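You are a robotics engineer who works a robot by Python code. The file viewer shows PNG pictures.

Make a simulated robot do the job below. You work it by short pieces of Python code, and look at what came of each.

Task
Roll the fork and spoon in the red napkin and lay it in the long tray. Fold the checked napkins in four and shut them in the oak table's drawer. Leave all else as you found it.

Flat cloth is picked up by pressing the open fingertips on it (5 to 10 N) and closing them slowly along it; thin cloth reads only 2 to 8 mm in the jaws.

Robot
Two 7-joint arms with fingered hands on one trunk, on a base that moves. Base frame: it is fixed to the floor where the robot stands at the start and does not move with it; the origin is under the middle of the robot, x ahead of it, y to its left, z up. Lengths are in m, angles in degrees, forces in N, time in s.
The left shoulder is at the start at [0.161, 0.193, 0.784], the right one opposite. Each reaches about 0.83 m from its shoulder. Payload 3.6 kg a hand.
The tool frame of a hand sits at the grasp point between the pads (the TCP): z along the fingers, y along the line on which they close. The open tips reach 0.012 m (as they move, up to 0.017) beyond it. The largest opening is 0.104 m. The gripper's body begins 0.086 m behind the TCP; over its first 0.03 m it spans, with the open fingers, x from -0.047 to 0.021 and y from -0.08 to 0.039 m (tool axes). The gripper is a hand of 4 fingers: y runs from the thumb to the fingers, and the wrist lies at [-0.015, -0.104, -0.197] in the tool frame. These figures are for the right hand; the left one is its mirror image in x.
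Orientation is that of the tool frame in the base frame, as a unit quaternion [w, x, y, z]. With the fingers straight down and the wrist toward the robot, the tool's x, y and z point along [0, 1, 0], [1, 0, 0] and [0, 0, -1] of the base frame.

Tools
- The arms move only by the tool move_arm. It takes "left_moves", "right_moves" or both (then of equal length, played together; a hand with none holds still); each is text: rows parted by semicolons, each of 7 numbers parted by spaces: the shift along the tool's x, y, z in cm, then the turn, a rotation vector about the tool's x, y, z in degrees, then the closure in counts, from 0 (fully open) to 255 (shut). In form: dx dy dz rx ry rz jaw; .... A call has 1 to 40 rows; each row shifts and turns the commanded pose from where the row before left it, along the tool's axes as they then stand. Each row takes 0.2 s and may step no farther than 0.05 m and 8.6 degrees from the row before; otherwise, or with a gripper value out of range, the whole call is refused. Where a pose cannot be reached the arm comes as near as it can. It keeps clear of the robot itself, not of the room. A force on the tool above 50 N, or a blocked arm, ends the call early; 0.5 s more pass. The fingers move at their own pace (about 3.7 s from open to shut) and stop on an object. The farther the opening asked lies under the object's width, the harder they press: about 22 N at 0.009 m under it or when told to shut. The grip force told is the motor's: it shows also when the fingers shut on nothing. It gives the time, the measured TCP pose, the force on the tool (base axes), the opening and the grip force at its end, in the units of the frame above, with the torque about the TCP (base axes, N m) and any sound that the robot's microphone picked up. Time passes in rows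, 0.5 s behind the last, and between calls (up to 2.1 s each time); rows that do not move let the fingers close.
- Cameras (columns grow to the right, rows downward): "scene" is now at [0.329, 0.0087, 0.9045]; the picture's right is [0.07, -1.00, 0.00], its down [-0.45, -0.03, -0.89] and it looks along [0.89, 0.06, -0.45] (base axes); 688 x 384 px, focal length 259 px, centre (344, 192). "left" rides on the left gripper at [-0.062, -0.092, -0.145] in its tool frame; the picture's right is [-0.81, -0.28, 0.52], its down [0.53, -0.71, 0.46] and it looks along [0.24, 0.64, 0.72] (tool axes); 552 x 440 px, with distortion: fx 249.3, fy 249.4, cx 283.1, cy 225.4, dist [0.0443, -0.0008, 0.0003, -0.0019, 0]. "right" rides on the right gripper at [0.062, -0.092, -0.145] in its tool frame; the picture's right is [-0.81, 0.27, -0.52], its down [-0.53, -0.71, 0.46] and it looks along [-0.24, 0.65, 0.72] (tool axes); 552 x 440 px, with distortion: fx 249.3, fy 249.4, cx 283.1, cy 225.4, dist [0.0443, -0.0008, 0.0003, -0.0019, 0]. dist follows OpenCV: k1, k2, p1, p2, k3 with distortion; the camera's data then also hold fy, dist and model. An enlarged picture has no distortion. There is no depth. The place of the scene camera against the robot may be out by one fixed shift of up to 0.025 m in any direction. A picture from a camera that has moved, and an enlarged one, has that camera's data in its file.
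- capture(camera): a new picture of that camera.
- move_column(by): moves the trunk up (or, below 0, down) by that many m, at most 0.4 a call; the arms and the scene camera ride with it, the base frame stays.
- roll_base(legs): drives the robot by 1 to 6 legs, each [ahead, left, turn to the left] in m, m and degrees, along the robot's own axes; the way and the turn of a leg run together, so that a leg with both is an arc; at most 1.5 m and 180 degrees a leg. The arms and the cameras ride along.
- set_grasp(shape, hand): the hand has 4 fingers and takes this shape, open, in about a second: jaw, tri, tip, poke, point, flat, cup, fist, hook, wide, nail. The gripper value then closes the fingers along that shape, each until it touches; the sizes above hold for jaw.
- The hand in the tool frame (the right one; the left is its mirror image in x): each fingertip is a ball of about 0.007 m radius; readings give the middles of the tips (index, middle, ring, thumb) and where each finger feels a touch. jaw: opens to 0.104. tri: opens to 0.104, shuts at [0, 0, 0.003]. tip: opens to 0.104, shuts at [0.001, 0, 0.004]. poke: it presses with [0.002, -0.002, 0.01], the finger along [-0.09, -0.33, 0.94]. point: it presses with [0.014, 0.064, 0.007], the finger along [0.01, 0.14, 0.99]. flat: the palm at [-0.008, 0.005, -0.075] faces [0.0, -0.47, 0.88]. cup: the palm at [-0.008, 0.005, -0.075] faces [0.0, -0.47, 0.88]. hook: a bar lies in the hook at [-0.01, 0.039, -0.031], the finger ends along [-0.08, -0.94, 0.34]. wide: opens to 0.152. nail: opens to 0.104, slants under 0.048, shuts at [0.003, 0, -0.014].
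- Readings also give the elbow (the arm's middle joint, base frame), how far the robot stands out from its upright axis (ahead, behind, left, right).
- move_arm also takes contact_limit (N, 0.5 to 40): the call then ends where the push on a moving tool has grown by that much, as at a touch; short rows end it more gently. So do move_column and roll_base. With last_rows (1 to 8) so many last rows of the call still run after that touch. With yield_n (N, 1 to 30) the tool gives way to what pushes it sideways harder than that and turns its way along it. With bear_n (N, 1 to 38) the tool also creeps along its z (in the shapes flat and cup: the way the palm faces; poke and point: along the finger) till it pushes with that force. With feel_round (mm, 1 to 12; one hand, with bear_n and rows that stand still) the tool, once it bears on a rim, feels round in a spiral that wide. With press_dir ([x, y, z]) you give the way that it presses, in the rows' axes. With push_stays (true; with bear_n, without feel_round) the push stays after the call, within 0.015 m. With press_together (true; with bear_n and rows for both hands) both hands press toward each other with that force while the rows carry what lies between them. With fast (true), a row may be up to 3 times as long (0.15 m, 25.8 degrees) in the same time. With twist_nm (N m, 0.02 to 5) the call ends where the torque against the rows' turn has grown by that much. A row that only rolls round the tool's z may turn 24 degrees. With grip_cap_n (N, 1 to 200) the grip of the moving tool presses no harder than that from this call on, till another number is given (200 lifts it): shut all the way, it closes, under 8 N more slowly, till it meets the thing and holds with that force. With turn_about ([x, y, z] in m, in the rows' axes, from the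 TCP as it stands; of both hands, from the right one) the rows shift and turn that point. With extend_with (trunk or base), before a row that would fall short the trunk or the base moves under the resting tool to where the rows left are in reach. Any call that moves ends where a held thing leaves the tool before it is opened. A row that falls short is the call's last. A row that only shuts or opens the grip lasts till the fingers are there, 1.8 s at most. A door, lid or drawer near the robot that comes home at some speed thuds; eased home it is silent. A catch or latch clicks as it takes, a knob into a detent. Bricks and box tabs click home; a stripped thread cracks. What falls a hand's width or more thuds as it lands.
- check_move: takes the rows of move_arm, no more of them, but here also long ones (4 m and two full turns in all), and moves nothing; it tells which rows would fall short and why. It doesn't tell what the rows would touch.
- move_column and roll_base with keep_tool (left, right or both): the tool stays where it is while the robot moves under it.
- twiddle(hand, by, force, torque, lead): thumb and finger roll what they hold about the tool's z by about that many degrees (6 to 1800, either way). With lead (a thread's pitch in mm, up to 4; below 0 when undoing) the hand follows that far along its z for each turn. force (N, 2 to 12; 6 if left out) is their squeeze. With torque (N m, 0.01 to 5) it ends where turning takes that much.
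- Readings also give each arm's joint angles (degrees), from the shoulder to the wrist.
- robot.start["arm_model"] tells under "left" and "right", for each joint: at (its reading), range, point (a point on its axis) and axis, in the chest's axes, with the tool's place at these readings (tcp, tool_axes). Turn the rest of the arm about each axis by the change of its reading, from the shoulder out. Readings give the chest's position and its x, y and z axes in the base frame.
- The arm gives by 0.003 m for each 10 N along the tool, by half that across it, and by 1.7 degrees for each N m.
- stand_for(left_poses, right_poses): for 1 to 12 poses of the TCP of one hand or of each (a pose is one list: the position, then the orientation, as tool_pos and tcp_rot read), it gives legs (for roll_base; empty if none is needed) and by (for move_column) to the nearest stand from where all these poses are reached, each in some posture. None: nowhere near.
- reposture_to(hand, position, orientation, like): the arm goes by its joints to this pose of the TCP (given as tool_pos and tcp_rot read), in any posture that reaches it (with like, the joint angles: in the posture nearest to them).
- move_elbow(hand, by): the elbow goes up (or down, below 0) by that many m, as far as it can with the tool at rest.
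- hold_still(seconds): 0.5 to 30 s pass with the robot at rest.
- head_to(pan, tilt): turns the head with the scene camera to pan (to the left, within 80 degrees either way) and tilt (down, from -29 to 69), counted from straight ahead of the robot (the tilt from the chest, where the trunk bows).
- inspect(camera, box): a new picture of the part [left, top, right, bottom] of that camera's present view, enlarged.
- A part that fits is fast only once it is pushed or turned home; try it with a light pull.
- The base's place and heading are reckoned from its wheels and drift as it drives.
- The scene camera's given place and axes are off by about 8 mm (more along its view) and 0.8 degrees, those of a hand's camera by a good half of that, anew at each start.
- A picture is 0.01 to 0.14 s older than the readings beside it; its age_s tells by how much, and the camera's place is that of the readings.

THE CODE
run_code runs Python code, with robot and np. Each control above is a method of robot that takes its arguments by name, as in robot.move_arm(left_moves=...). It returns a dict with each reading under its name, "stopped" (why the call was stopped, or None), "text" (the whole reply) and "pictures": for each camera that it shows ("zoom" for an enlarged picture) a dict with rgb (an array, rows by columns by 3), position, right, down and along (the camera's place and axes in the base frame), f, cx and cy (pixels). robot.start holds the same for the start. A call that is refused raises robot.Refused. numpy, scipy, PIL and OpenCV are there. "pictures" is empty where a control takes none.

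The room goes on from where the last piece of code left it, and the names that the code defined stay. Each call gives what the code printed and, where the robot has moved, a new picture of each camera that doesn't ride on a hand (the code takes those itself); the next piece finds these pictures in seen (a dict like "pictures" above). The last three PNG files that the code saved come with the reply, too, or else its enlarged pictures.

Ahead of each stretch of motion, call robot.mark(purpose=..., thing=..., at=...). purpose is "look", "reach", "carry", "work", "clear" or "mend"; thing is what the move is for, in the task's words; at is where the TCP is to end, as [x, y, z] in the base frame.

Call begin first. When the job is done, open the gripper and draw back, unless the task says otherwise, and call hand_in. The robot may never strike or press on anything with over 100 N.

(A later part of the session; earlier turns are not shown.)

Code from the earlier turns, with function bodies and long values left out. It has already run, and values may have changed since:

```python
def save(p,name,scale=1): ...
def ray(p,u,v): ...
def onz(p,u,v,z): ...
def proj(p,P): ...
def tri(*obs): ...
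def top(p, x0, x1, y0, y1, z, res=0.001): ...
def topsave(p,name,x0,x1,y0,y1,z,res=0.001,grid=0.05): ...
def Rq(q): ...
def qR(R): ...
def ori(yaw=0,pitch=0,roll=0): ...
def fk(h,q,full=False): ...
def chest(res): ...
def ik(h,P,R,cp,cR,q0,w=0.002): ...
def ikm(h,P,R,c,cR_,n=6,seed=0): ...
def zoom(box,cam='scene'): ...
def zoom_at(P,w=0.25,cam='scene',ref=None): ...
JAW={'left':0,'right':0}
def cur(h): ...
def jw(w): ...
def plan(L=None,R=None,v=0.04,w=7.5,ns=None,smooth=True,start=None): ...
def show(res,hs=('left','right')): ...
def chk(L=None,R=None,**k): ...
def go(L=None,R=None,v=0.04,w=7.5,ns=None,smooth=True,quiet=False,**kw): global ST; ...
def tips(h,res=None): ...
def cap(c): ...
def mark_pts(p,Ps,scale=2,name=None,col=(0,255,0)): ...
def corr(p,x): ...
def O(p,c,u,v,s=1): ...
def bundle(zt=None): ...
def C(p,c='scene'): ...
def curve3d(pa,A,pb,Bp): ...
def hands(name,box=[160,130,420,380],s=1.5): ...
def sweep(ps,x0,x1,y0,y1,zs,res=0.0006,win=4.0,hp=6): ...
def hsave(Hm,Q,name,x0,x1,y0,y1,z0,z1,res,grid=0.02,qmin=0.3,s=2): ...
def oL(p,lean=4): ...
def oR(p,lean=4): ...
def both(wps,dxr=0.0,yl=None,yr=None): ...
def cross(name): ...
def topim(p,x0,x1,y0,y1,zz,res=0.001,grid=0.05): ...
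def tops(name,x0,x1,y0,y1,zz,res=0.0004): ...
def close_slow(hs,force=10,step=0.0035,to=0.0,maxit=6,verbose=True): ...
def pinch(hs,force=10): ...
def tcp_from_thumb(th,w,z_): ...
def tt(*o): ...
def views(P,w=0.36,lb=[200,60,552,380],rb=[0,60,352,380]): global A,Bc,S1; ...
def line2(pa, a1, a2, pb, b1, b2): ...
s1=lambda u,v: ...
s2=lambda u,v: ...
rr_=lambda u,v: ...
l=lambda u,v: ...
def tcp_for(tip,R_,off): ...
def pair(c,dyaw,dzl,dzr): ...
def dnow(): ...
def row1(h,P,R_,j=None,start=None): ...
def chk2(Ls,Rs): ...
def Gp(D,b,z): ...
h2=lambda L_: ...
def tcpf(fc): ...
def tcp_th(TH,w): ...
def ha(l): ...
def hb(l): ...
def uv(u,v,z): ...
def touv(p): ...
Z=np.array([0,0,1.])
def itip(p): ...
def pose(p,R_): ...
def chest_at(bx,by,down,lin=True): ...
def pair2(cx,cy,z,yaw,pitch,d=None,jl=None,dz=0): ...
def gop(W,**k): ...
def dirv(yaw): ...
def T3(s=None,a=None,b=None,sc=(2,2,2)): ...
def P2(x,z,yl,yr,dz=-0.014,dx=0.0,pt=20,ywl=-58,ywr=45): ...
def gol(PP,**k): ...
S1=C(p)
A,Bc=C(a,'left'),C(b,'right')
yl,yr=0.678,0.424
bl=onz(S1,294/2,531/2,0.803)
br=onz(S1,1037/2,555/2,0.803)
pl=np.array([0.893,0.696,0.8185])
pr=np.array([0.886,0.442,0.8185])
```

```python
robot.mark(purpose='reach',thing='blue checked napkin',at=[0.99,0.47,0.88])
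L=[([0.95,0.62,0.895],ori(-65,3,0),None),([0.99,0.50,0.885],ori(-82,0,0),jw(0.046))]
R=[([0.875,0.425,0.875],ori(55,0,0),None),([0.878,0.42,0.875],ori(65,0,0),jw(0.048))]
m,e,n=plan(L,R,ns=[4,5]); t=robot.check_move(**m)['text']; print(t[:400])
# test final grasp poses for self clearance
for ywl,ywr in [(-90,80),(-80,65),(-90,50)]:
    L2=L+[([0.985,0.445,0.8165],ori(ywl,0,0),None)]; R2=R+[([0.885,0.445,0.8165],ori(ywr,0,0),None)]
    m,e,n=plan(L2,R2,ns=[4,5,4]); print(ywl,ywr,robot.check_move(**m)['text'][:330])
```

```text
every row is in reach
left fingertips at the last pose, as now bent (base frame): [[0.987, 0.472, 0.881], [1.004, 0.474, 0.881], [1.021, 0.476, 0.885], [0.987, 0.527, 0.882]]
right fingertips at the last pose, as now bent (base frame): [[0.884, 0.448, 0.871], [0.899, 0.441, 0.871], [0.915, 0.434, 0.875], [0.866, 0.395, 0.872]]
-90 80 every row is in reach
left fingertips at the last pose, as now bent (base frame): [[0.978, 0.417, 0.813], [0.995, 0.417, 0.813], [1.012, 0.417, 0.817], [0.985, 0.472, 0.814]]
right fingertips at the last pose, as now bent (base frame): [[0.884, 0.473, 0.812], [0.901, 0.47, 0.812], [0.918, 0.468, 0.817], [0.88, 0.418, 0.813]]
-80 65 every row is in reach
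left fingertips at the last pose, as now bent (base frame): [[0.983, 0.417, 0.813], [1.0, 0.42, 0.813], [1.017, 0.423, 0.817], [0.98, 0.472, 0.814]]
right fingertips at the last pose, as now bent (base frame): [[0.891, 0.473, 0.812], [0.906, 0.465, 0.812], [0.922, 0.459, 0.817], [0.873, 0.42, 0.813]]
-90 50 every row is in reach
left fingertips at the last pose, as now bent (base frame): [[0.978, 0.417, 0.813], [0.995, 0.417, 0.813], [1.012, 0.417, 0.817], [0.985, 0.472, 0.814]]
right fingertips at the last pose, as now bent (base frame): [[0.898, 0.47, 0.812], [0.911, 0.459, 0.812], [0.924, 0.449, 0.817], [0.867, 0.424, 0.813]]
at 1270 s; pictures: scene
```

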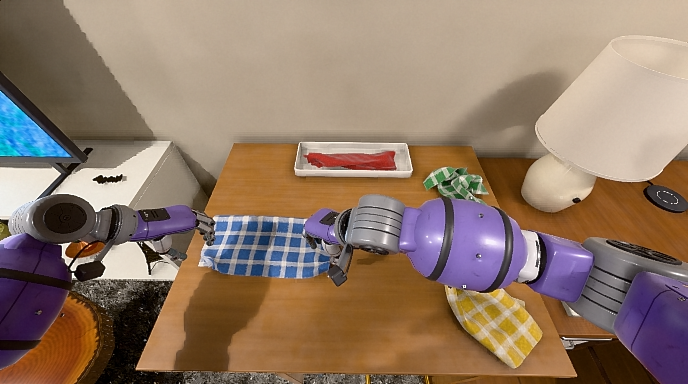

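```python
def Q2(y,z,xl,xr,ywl=-80,ywr=62,pt=15,dz=0,dy=0):
    return ([xl,y+dy,z+dz],ori(ywl,pt,0),None),([xr,y,z],ori(ywr,pt,0),None)
def chk(PP,L0=[],R0=[],v=0.049):
    L=L0+[p[0] for p in PP]; R=R0+[p[1] for p in PP]
    # long rows: one row per waypoint pair of halves
    out={}
    for h,W in (('left',L),('right',R)):
        p,r=cur(h); rows=[]
        for a in W:
            p1=p if a[0] is None else np.array(a[0],float); r1=r if a[1] is None else a[1]
            rows.append('%.3f %.3f %.3f %.3f %.3f %.3f %d'%(*(r.inv().apply(p1-p)*100),*np.degrees((r.inv()*r1).as_rotvec()),JAW[h])); p,r=p1,r1
        out[h+'_moves']='; '.join(rows)
    return robot.check_move(**out)['text'].split('\nleft fingertips')[0][:600]
for yt in (0.33,0.40,0.45):
  for ywl,ywr,pt in [(-80,62,15),(-70,50,20),(-85,75,10)]:
    k=dict(xl=0.985,xr=0.885,ywl=ywl,ywr=ywr,pt=pt)
    PP=[Q2(0.445,0.8165,0.985,0.885,-85,70,0),Q2(0.46,0.95,**k),Q2(yt,1.12,**k),Q2(yt,1.075,**k),Q2(yt+0.12,0.995,**k),Q2(yt+0.185,0.942,**k),Q2(yt+0.08,0.885,**k),Q2(yt+0.03,0.8185,0.985,0.885,-85,70,0)]
    print(yt,ywl,ywr,pt,chk(PP,L,R))
```

```text
0.33 -80 62 15 every row is in reach
0.33 -70 50 20 every row is in reach
0.33 -85 75 10 every row is in reach
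0.4 -80 62 15 every row is in reach
0.4 -70 50 20 every row is in reach
0.4 -85 75 10 every row is in reach
0.45 -80 62 15 every row is in reach
0.45 -70 50 20 every row is in reach
0.45 -85 75 10 every row is in reach
at 1270 s; pictures: scene
```

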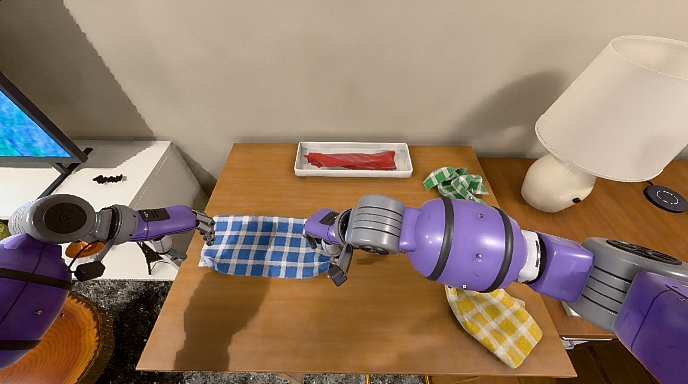

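```python
for yt in (0.52,0.58):
  for ywl,ywr,pt in [(-80,62,15),(-85,75,20)]:
    k=dict(xl=0.985,xr=0.885,ywl=ywl,ywr=ywr,pt=pt)
    PP=[Q2(0.445,0.8165,0.985,0.885,-85,70,0),Q2(0.46,0.95,**k),Q2(yt,1.12,**k),Q2(yt,1.075,**k),Q2(yt+0.12,0.995,**k),Q2(yt+0.185,0.942,**k),Q2(yt+0.08,0.885,**k),Q2(yt+0.03,0.8185,0.985,0.885,-85,70,0)]
    print(yt,ywl,ywr,pt,chk(PP,L,R))
go(L,R,ns=[4,5])
views([0.93,0.47,0.82],0.35,lb=[260,60,552,380],rb=[120,220,330,420])
```

```text
0.52 -80 62 15 every row is in reach
0.52 -85 75 20 every row is in reach
0.58 -80 62 15 every row is in reach
0.58 -85 75 20 left hand would fall short: row 8 (row 8: the arm is stretched; short by 0.014 m and 0.0 degrees; another posture of the arm reaches the last pose; with extend_with the robot looks for a place from which the rows are in reach)
t 1272.5 stopped: None
left [0.9902, 0.4999, 0.8851] ypr [-82.    0.1  -0.2] F [0.7, 0.7, 0.2] w 0.0456 g 0.0 q [53, 22, -28, 76, 67, -83, -61]
right [0.8788, 0.4208, 0.8749] ypr [64.9  0.  -0.2] F [0.0, -0.6, -0.3] w 0.0475 g 0.1 q [70, 33, -84, 107, 49, -49, 12]
  > left joints allow a turn about the tool's z of: [70.0, -140.0]
  > right joints allow a turn about the tool's z of: [100.0, -180.0]
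  > stops so far: 1, the hardest at 62 N
at 1273 s; pictures: scene, h.png, z.png
```

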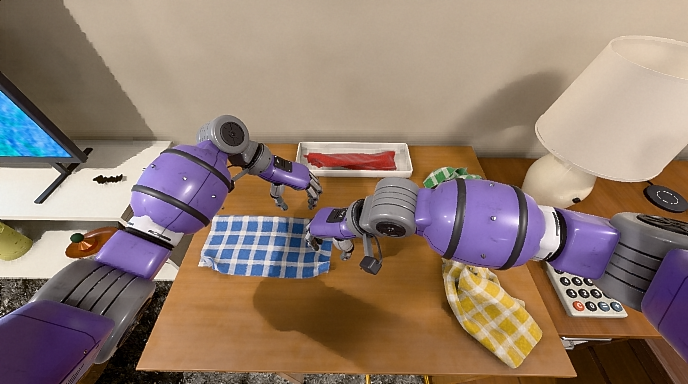

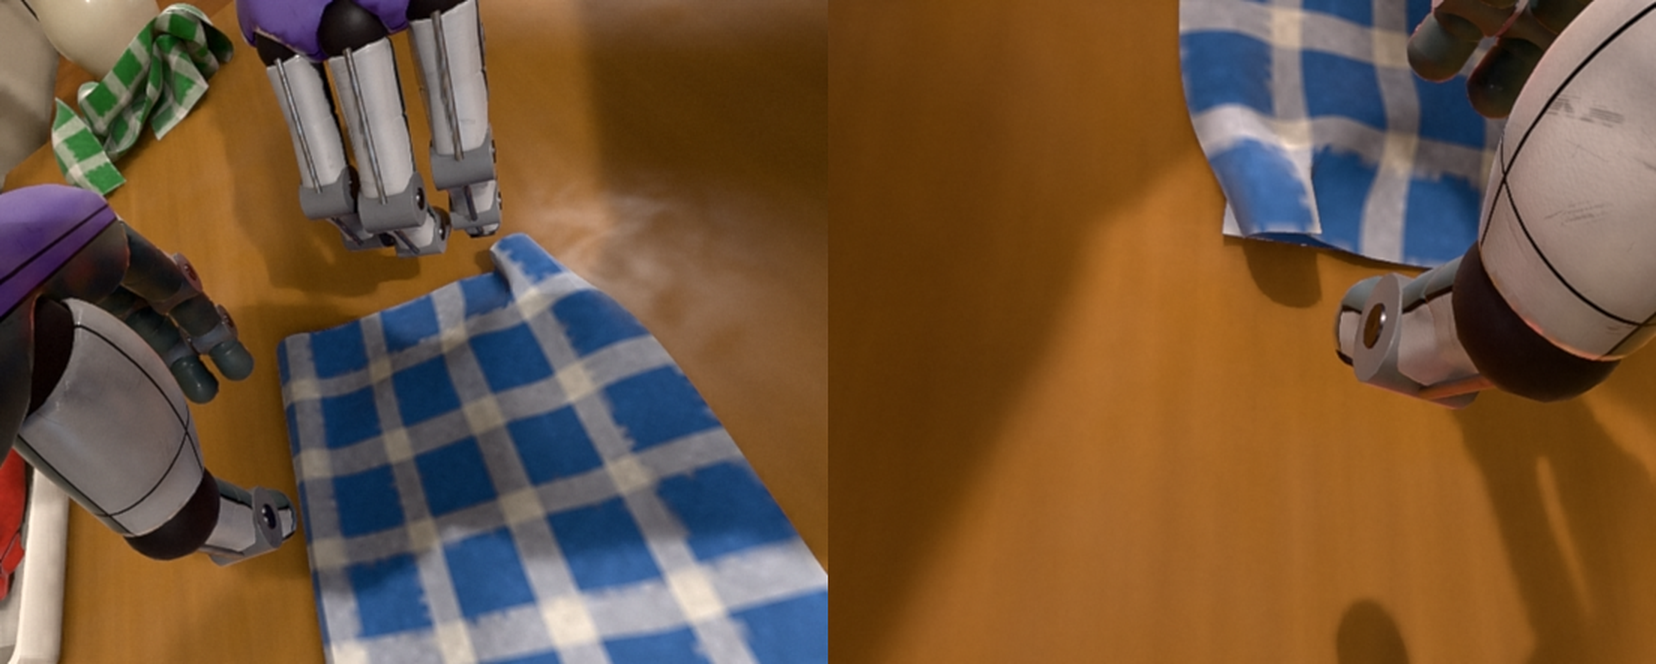

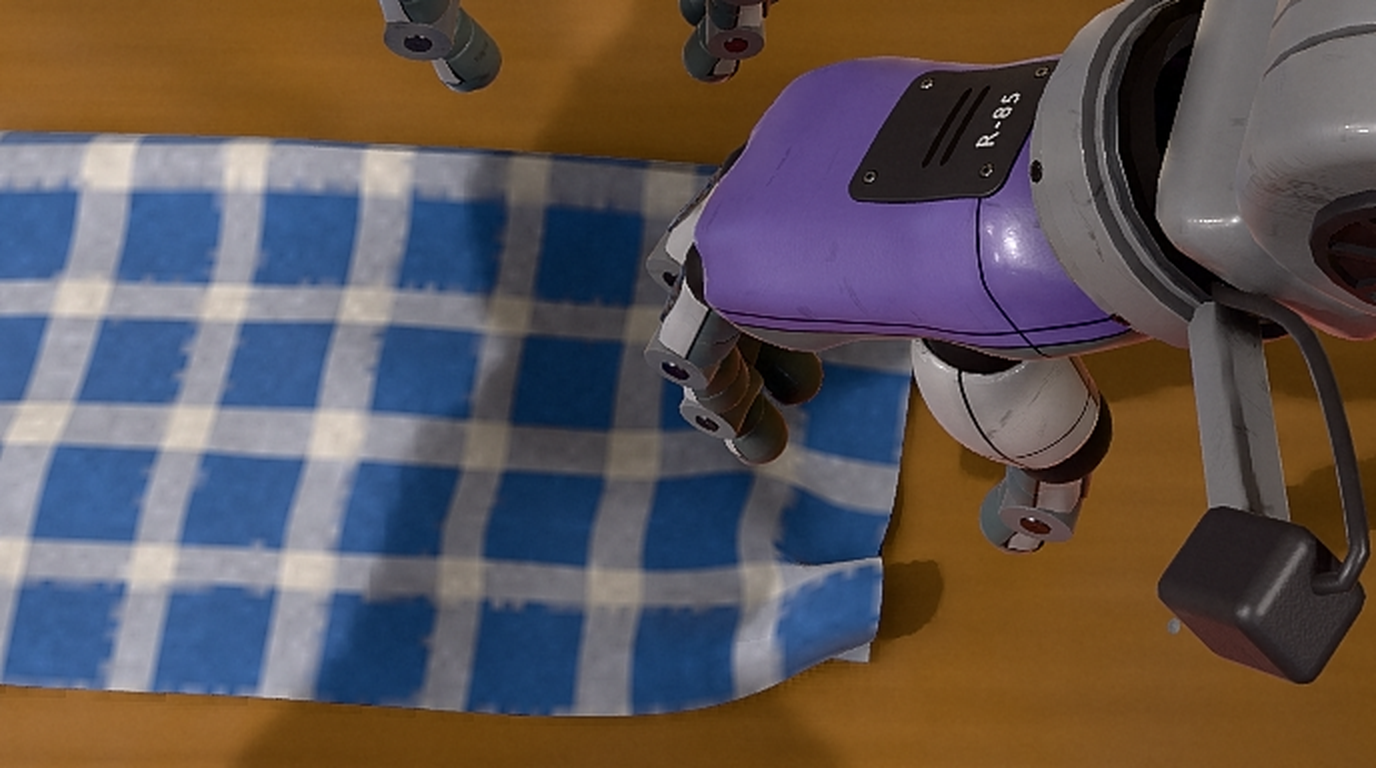

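```python
print('low corner',onz(S1,870/2,660/2,0.803),onz(Bc,(1224-828)/1.5,235/1.5,0.803))
print('curl',tt((S1,882/2,559/2),(Bc,(1320-828)/1.5,232/1.5),(A,492/1.5,250/1.5)))
print('edge',[np.round(onz(A,u/1.5,v/1.5,0.805),4).tolist() for u,v in [(490,272),(435,292),(365,318),(300,335),(280,345)]])
print('edge S',[np.round(onz(S1,u/2,v/2,0.805),4).tolist() for u,v in [(890,515),(900,460),(912,380)]])
print('fold',[np.round(onz(A,u/1.5,v/1.5,0.810),4).tolist() for u,v in [(278,350),(288,430),(300,520)]],[np.round(onz(S1,u/2,v/2,0.81),4).tolist() for u,v in [(700,165),(500,150)]])
print('hem',[np.round(onz(S1,u/2,v/2,0.803),4).tolist() for u,v in [(760,692),(620,715),(300,700)]])
```

```text
low corner [0.8616 0.4277 0.803 ] [0.861  0.4271 0.803 ]
curl ([0.8823, 0.4251, 0.8156], [0.0001, 0.0002, 0.0002])
edge [[0.8867, 0.428, 0.805], [0.9125, 0.4245, 0.805], [0.9487, 0.4199, 0.805], [0.985, 0.4106, 0.805], [0.9979, 0.4106, 0.805]]
edge S [[0.899, 0.424, 0.805], [0.9144, 0.4219, 0.805], [0.9376, 0.4195, 0.805]]
fold [[0.9979, 0.4171, 0.81], [1.0029, 0.4648, 0.81], [1.0071, 0.5087, 0.81]] [[1.0025, 0.4808, 0.81], [1.0075, 0.5378, 0.81]]
hem [[0.8535, 0.4542, 0.803], [0.8478, 0.4878, 0.803], [0.8514, 0.566, 0.803]]
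at 1273 s; pictures: none, as the robot has not moved
```

```python
robot.mark(purpose='reach',thing='blue checked napkin',at=[0.982,0.45,0.812])
Rl=ori(-92,0,0); Rr=ori(80,0,0)
tl=np.array([0.982,0.451,0.818]); tr=np.array([0.890,0.461,0.818])
L=[(tl+Z*0.025,Rl,jw(0.050)),(tl,Rl,None)]; R=[(tr+Z*0.025,Rr,jw(0.050)),(tr,Rr,None)]
m,e,n=plan(L,R,ns=[5,4]); t=robot.check_move(**m)['text']; print(t[:400])
if t.startswith('every'):
    go(L,R,ns=[5,4])
    print(tips('left'),tips('right'))
    views([0.93,0.47,0.82],0.35,lb=[200,120,552,440],rb=[60,160,360,432])
```

```text
every row is in reach
left fingertips at the last pose, as now bent (base frame): [[0.974, 0.421, 0.814], [0.991, 0.42, 0.814], [1.008, 0.419, 0.818], [0.982, 0.48, 0.815]]
right fingertips at the last pose, as now bent (base frame): [[0.889, 0.493, 0.814], [0.905, 0.49, 0.814], [0.922, 0.487, 0.818], [0.884, 0.431, 0.815]]
t 1274.7 stopped: None
left [0.9819, 0.4508, 0.8183] ypr [-91.9   0.2  -0.2] F [0.7, 0.7, 0.7] w 0.0496 g 0.0 q [54, 14, -33, 61, 66, -78, -76]
right [0.8898, 0.4612, 0.8179] ypr [79.7  0.  -0.1] F [0.0, -0.6, -0.4] w 0.0491 g 0.0 q [70, 22, -89, 87, 66, -41, -16]
  > left joints allow a turn about the tool's z of: [40.0, -70.0]
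  > right joints allow a turn about the tool's z of: [100.0, -80.0]
  > stops so far: 1, the hardest at 62 N
[[0.9754 0.4186 0.8141]
 [0.992  0.4177 0.8144]
 [1.0088 0.4177 0.8183]
 [0.9826 0.483  0.8156]] [[0.8903 0.4936 0.8141]
 [0.9064 0.49   0.8137]
 [0.923  0.4876 0.8178]
 [0.8849 0.4296 0.8149]]
at 1275 s; pictures: scene, h.png, z.png
```

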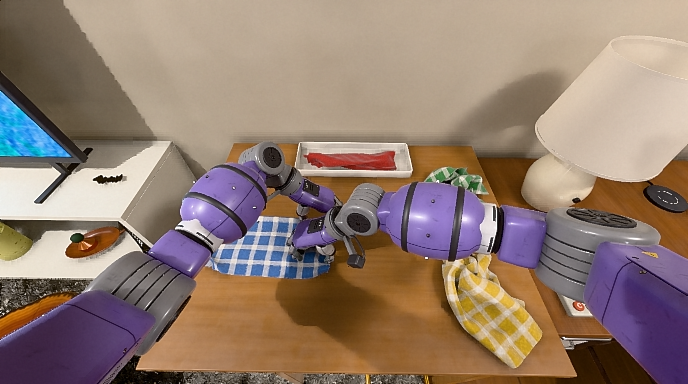

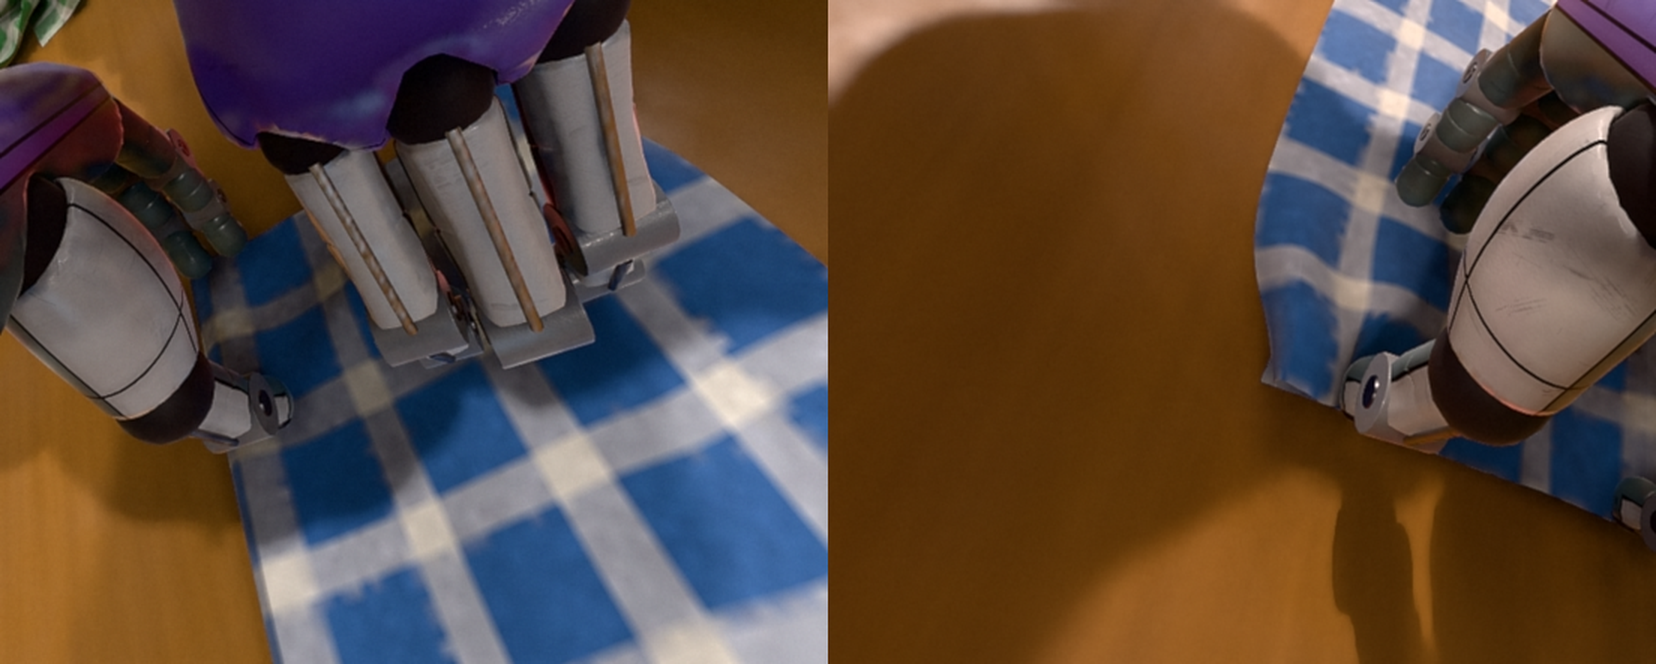

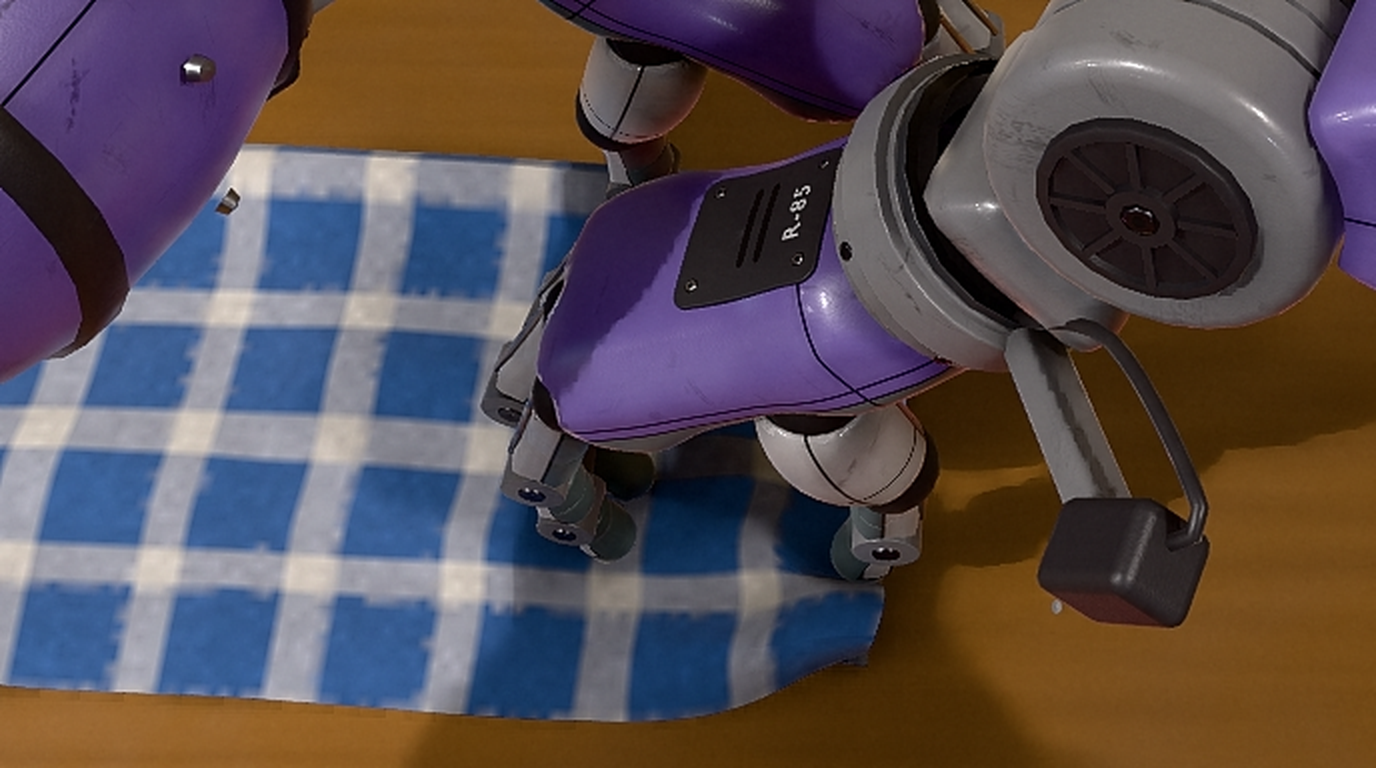

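```python
pinch(['left','right'],8)
pl,_=cur('left'); pr,_=cur('right')
go([(pl+Z*0.011,None)],[(pr+Z*0.011,None)],ns=[4],grip_cap_n=20,quiet=True)
go([(pl+Z*0.03,None)],[(pr+Z*0.03,None)],ns=[3])
views([0.93,0.47,0.82],0.35,lb=[200,120,552,440],rb=[60,160,360,432])
```

```text
t 1281.9 stopped: None
left [0.9823, 0.4498, 0.812] ypr [-91.9   0.2   0.1] F [1.4, 0.6, 8.7] w 0.0073 g 22.0 q [54, 14, -33, 60, 66, -78, -77]
right [0.89, 0.4624, 0.8116] ypr [79.8  0.3 -0.3] F [1.7, -1.1, 9.9] w 0.0052 g 22.0 q [70, 21, -89, 86, 66, -40, -17]
  > left_mean force: [0.0, 1.12, 8.39]
  > right_mean force: [0.83, -0.84, 8.95]
  > left joints allow a turn about the tool's z of: [30.0, -70.0]
  > right joints allow a turn about the tool's z of: [100.0, -80.0]
  > stops so far: 1, the hardest at 62 N
[[-0.0067, 0.0089, 0.003], [0.0105, 0.011, 0.0032], [0.0282, 0.006, 0.0], [-0.0008, -0.0049, 0.0014]]
[[0.0058, 0.0069, 0.0031], [-0.0107, 0.0072, 0.0038], [-0.027, 0.006, 0.0007], [0.0001, -0.0056, 0.0008]]
t 1284.9 stopped: None
left [0.9822, 0.4496, 0.8423] ypr [-91.9  -0.    0. ] F [0.4, 0.5, 0.3] w 0.006 g 19.7 q [54, 15, -33, 66, 66, -81, -72]
right [0.8897, 0.462, 0.8412] ypr [79.8 -0.1 -0.2] F [0.7, -0.6, -0.4] w 0.0018 g 19.8 q [72, 23, -87, 91, 66, -44, -13]
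  > left joints allow a turn about the tool's z of: [40.0, -70.0]
  > right joints allow a turn about the tool's z of: [100.0, -80.0]
  > stops so far: 1, the hardest at 62 N
at 1285 s; pictures: scene, h.png, z.png
```

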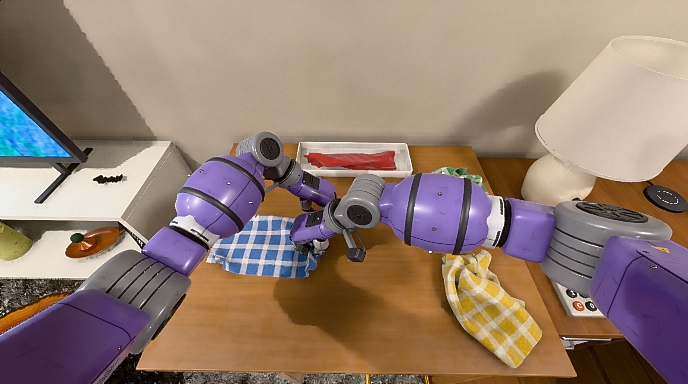

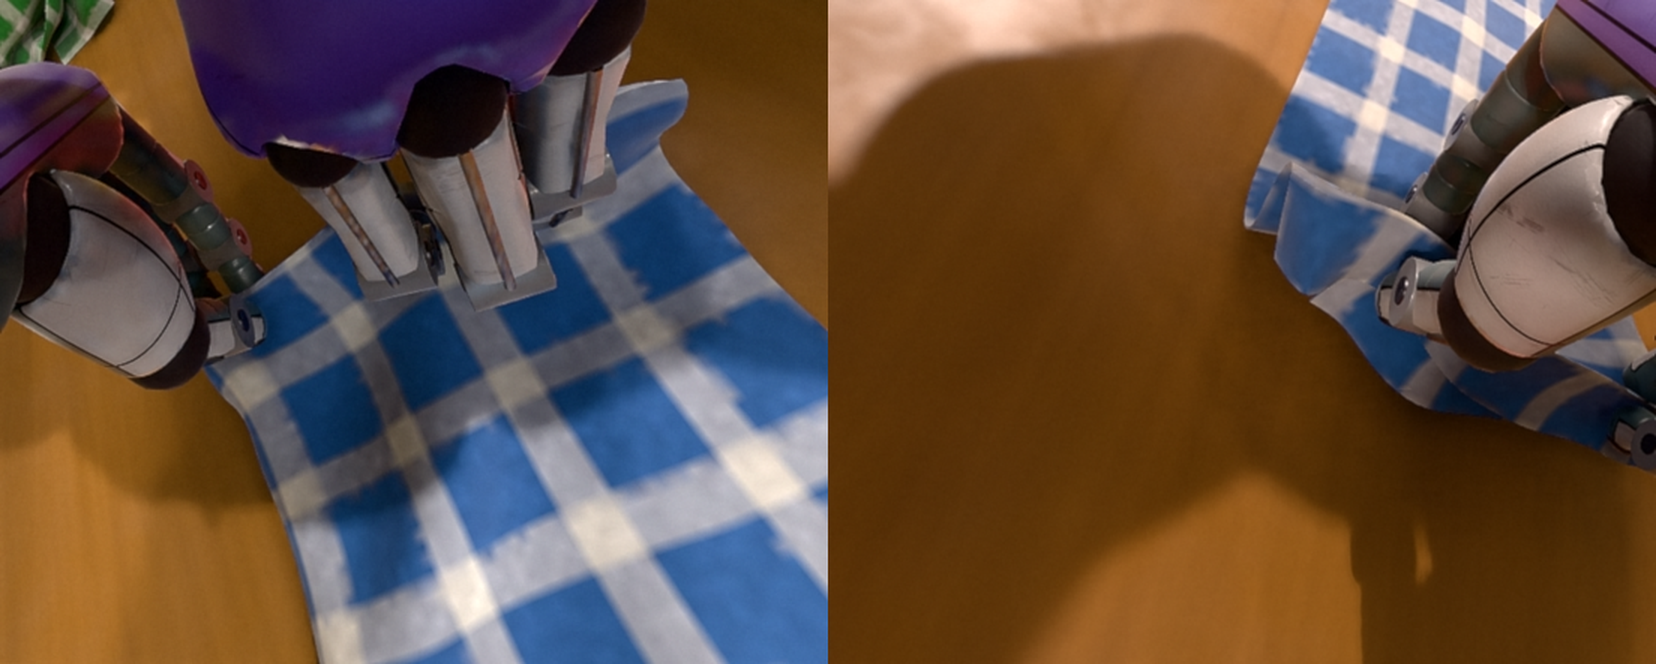

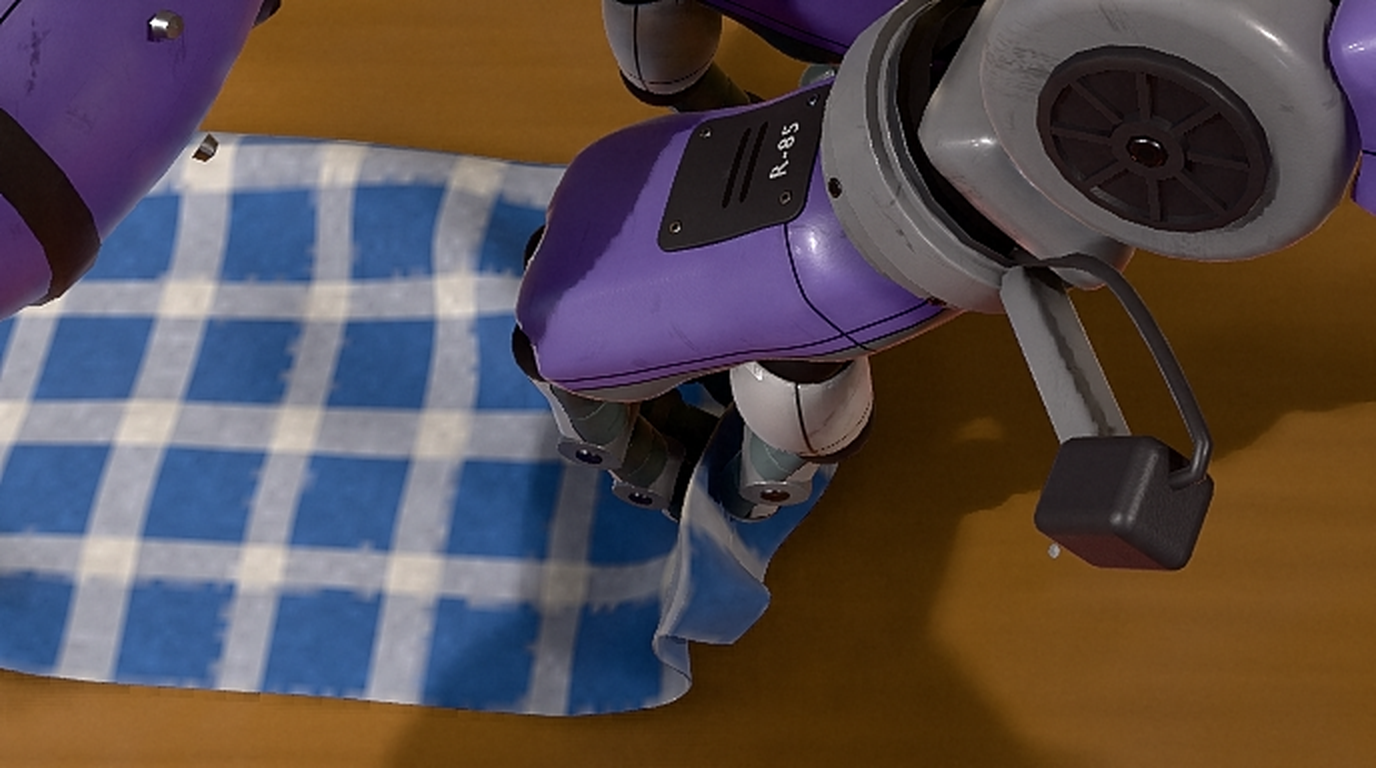

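```python
robot.mark(purpose='work',thing='blue checked napkin',at=[0.985,0.47,0.89])
go([([0.984,0.462,0.888],ori(-88,4,0),None)],[([0.889,0.472,0.888],ori(76,4,0),None)],ns=[5])
views([0.93,0.47,0.84],0.35,lb=[200,120,552,440],rb=[60,160,360,432])
```

```text
t 1286.4 stopped: None
left [0.9843, 0.4625, 0.887] ypr [-87.9   3.9   0.2] F [-1.8, 0.7, 0.2] w 0.006 g 20.0 q [53, 19, -29, 74, 69, -84, -66]
right [0.8899, 0.4722, 0.8883] ypr [76.   4.   0.5] F [2.5, -0.7, -0.7] w 0.0017 g 19.7 q [73, 25, -84, 98, 63, -45, -5]
  > left joints allow a turn about the tool's z of: [70.0, -80.0]
  > right joints allow a turn about the tool's z of: [100.0, -100.0]
  > stops so far: 1, the hardest at 62 N
at 1286 s; pictures: scene, h.png, z.png
```

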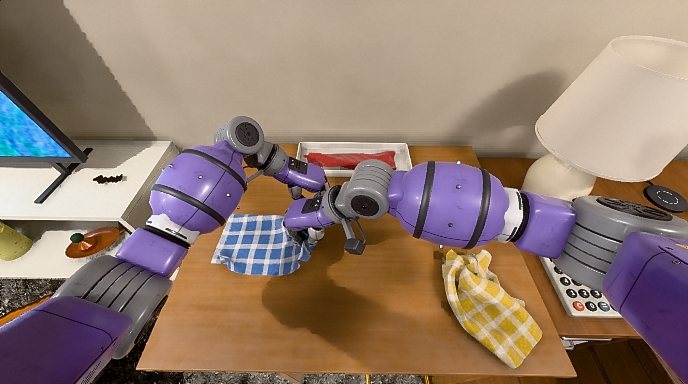

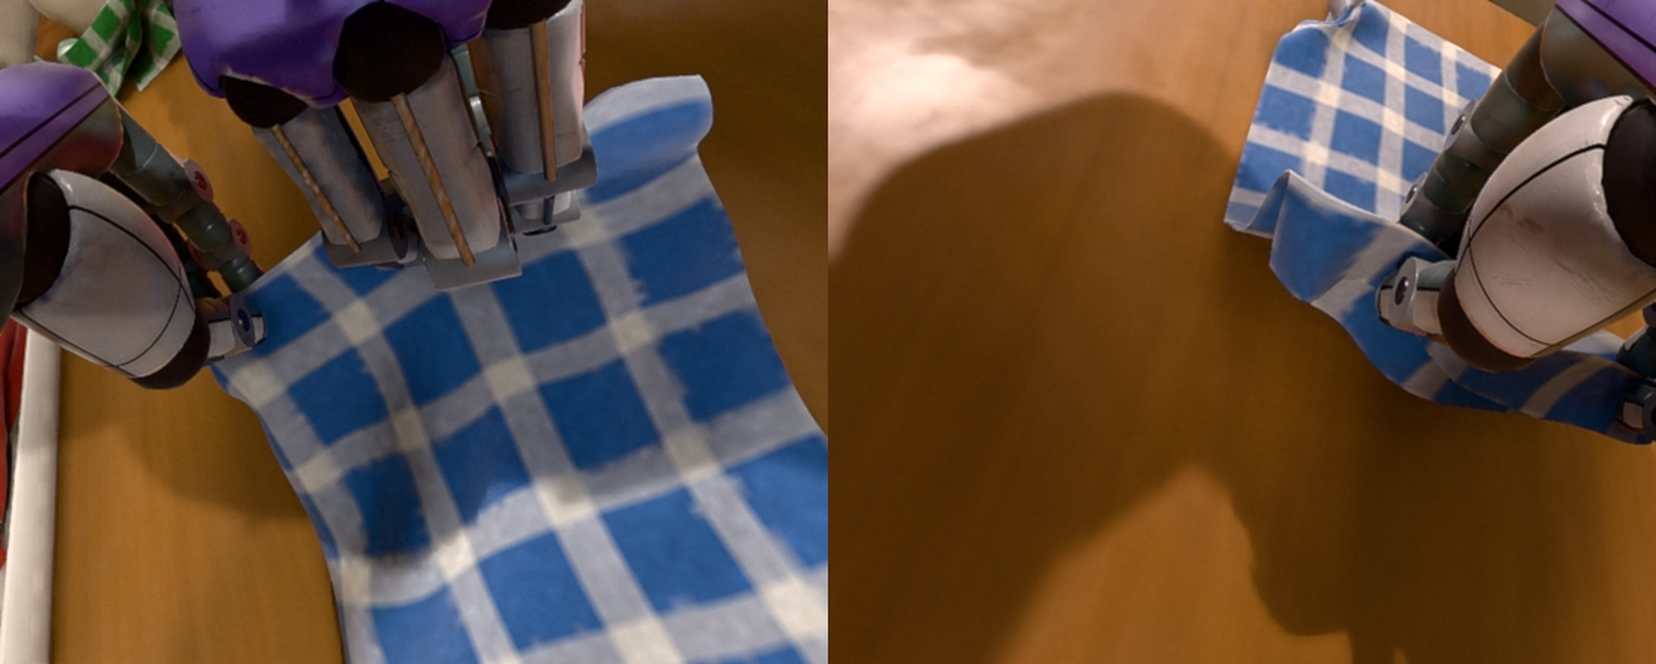

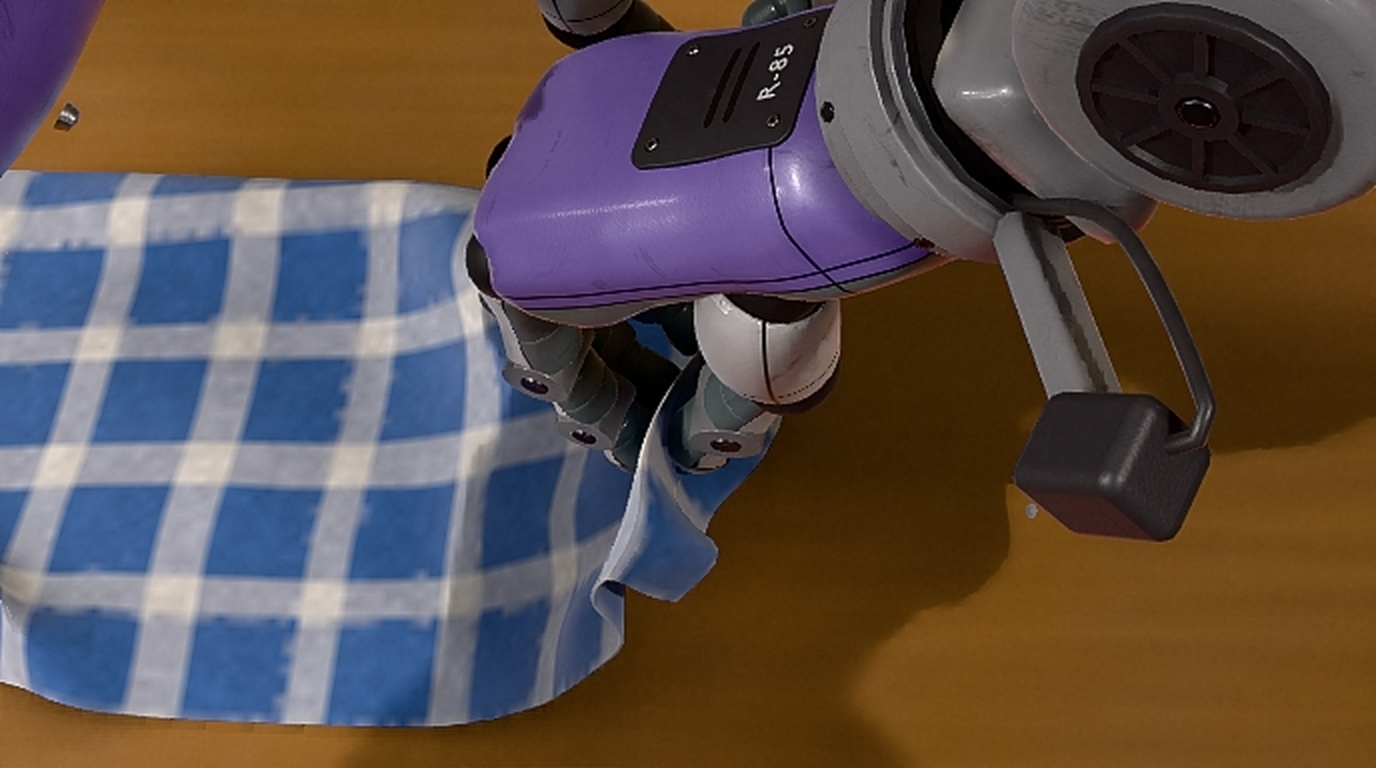

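```python
robot.mark(purpose='work',thing='blue checked napkin',at=[0.98,0.57,1.105])
k=dict(xl=0.978,xr=0.888,ywl=-84,ywr=72,pt=8,dy=-0.008)
yt=0.585
PP=[Q2(0.53,0.99,**k),Q2(yt,1.105,**k)]
print(chk(PP+[Q2(yt,1.065,**k),Q2(yt+0.11,0.99,**k),Q2(yt+0.17,0.935,**k),Q2(yt+0.08,0.88,**k),Q2(yt+0.03,0.82,**k)]))
```

```text
right hand would fall short: row 5 (row 5: joint 2 at its end (1 is at the shoulder); short by 0.008 m and 0.0 degrees; another posture of the arm reaches the last pose; with extend_with the robot looks for a place from which the rows are in reach)
at 1286 s; pictures: scene
```

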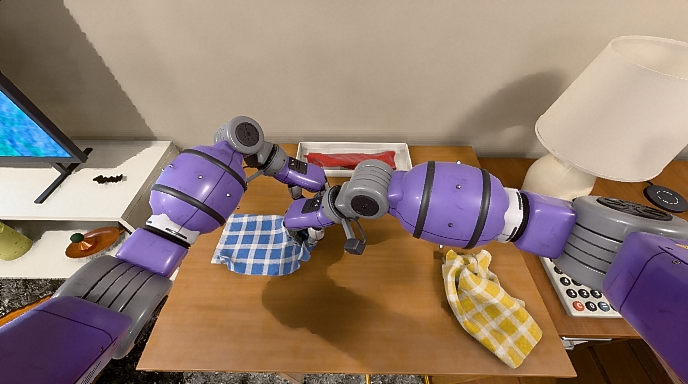

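```python
k=dict(xl=0.978,xr=0.888,ywl=-84,ywr=72,pt=12,dy=-0.008)
yt=0.55
PP=[Q2(0.52,0.99,**k),Q2(yt,1.11,**k)]
t=chk(PP+[Q2(yt,1.065,**k),Q2(yt+0.13,0.99,**k),Q2(yt+0.19,0.935,**k),Q2(yt+0.1,0.88,**k),Q2(yt+0.05,0.82,**k)]); print(t)
gol(PP,ns=[6,7])
views([0.93,0.55,0.93],0.5,lb=[200,120,552,440],rb=[0,120,352,440])
```

```text
every row is in reach
t 1289.6 stopped: None
left [0.9786, 0.5425, 1.1103] ypr [-84.1  11.8  -0. ] F [-0.6, 0.7, 0.1] w 0.0059 g 19.9 q [67, 33, -18, 88, 90, -99, -47]
right [0.8859, 0.5492, 1.1093] ypr [72.1 12.2  0.1] F [1.7, -0.5, -0.7] w 0.0017 g 20.6 q [90, 16, -71, 109, 65, -61, 17]
  > left joints allow a turn about the tool's z of: [120.0, -210.0]
  > right joints allow a turn about the tool's z of: [160.0, -170.0]
  > stops so far: 1, the hardest at 62 N
at 1291 s; pictures: scene, h.png, z.png
```

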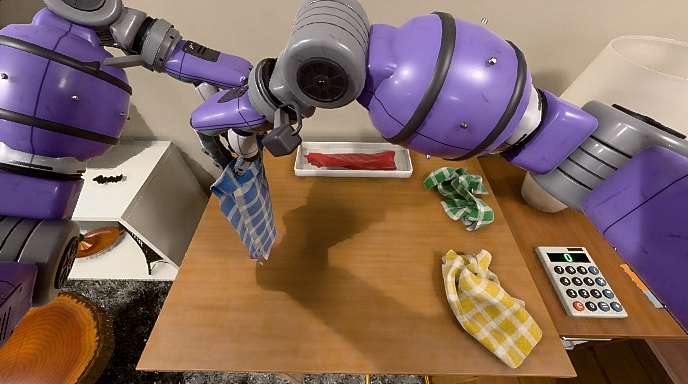

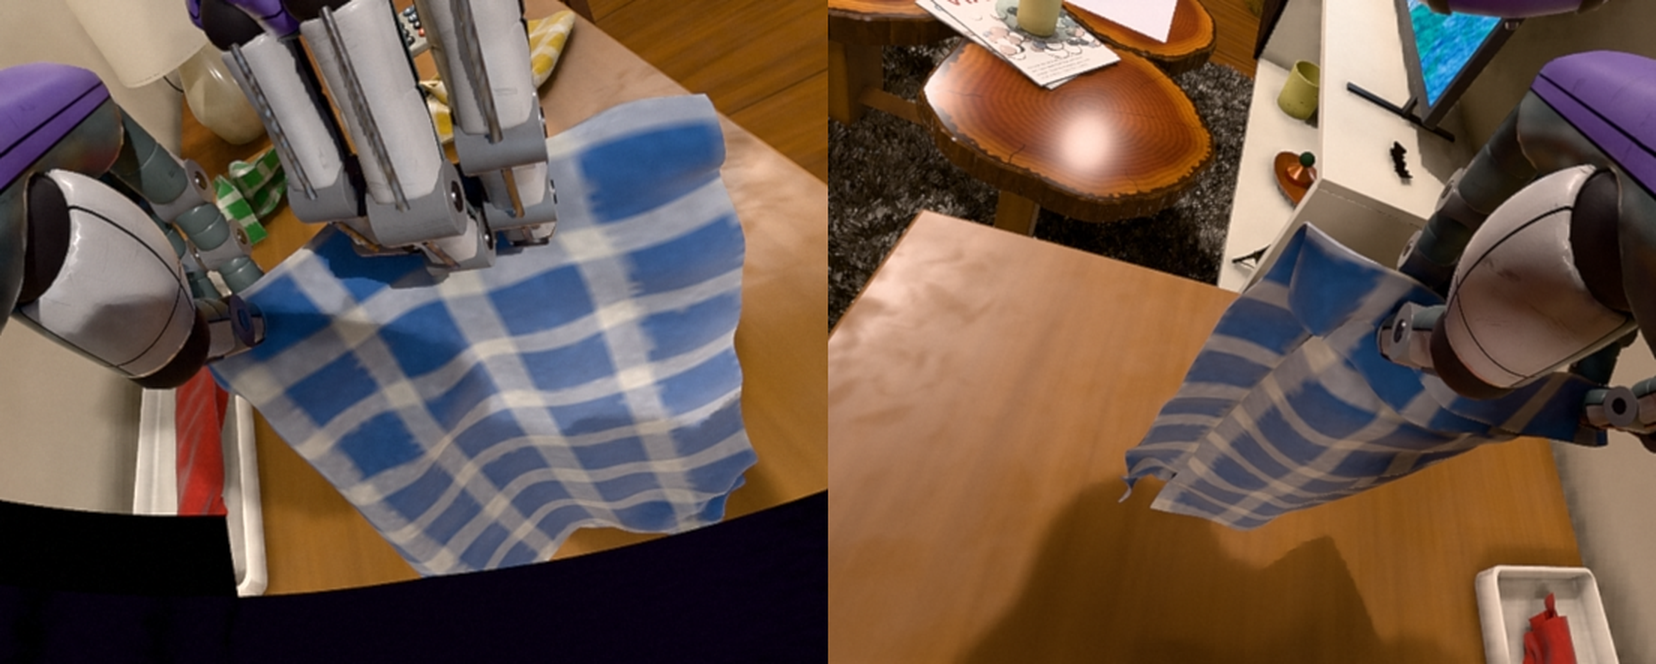

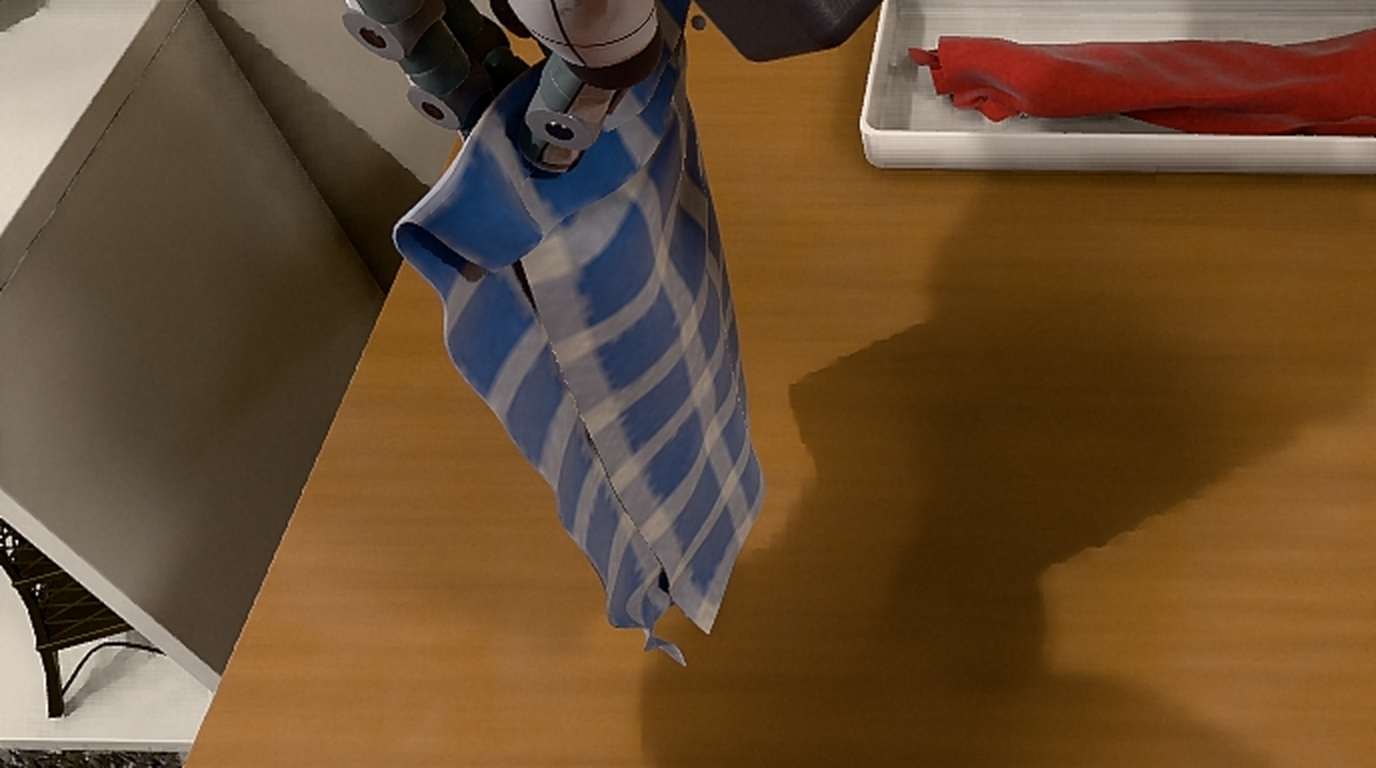

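```python
print(tt((S1,710/2,632/2),(Bc,(1151-828)/1.5,507/1.5)), tt((S1,685/2,665/2),(Bc,(1120-828)/1.5,502/1.5)))
robot.mark(purpose='work',thing='blue checked napkin',at=[0.978,0.735,0.935])
k['xr']=0.8895
gol([Q2(yt+0.002,1.078,**k),Q2(yt+0.02,1.062,**k),Q2(yt+0.07,1.035,**k),Q2(yt+0.135,0.985,**k),Q2(yt+0.19,0.935,**k)],ns=[4,3,4,5,5])
views([0.93,0.63,0.85],0.45,lb=[200,120,552,440],rb=[0,120,352,440])
```

```text
([0.8731, 0.5616, 0.8447], [0.003, 0.003]) ([0.8524, 0.5611, 0.8608], [0.0008, 0.0008])
t 1295.7 stopped: None
left [0.9779, 0.731, 0.9341] ypr [-84.1  12.4  -0.1] F [0.6, 0.7, 0.2] w 0.0059 g 20.2 q [60, 41, -15, 49, 89, -100, -95]
right [0.8899, 0.7396, 0.9353] ypr [72.2 11.8 -0.1] F [0.2, -0.6, -0.4] w 0.0017 g 20.1 q [80, -19, -90, 58, 56, -36, 11]
  > left joints allow a turn about the tool's z of: [20.0, -140.0]
  > right joints allow a turn about the tool's z of: [30.0, -10.0]
  > stops so far: 1, the hardest at 62 N
at 1296 s; pictures: scene, h.png, z.png
```

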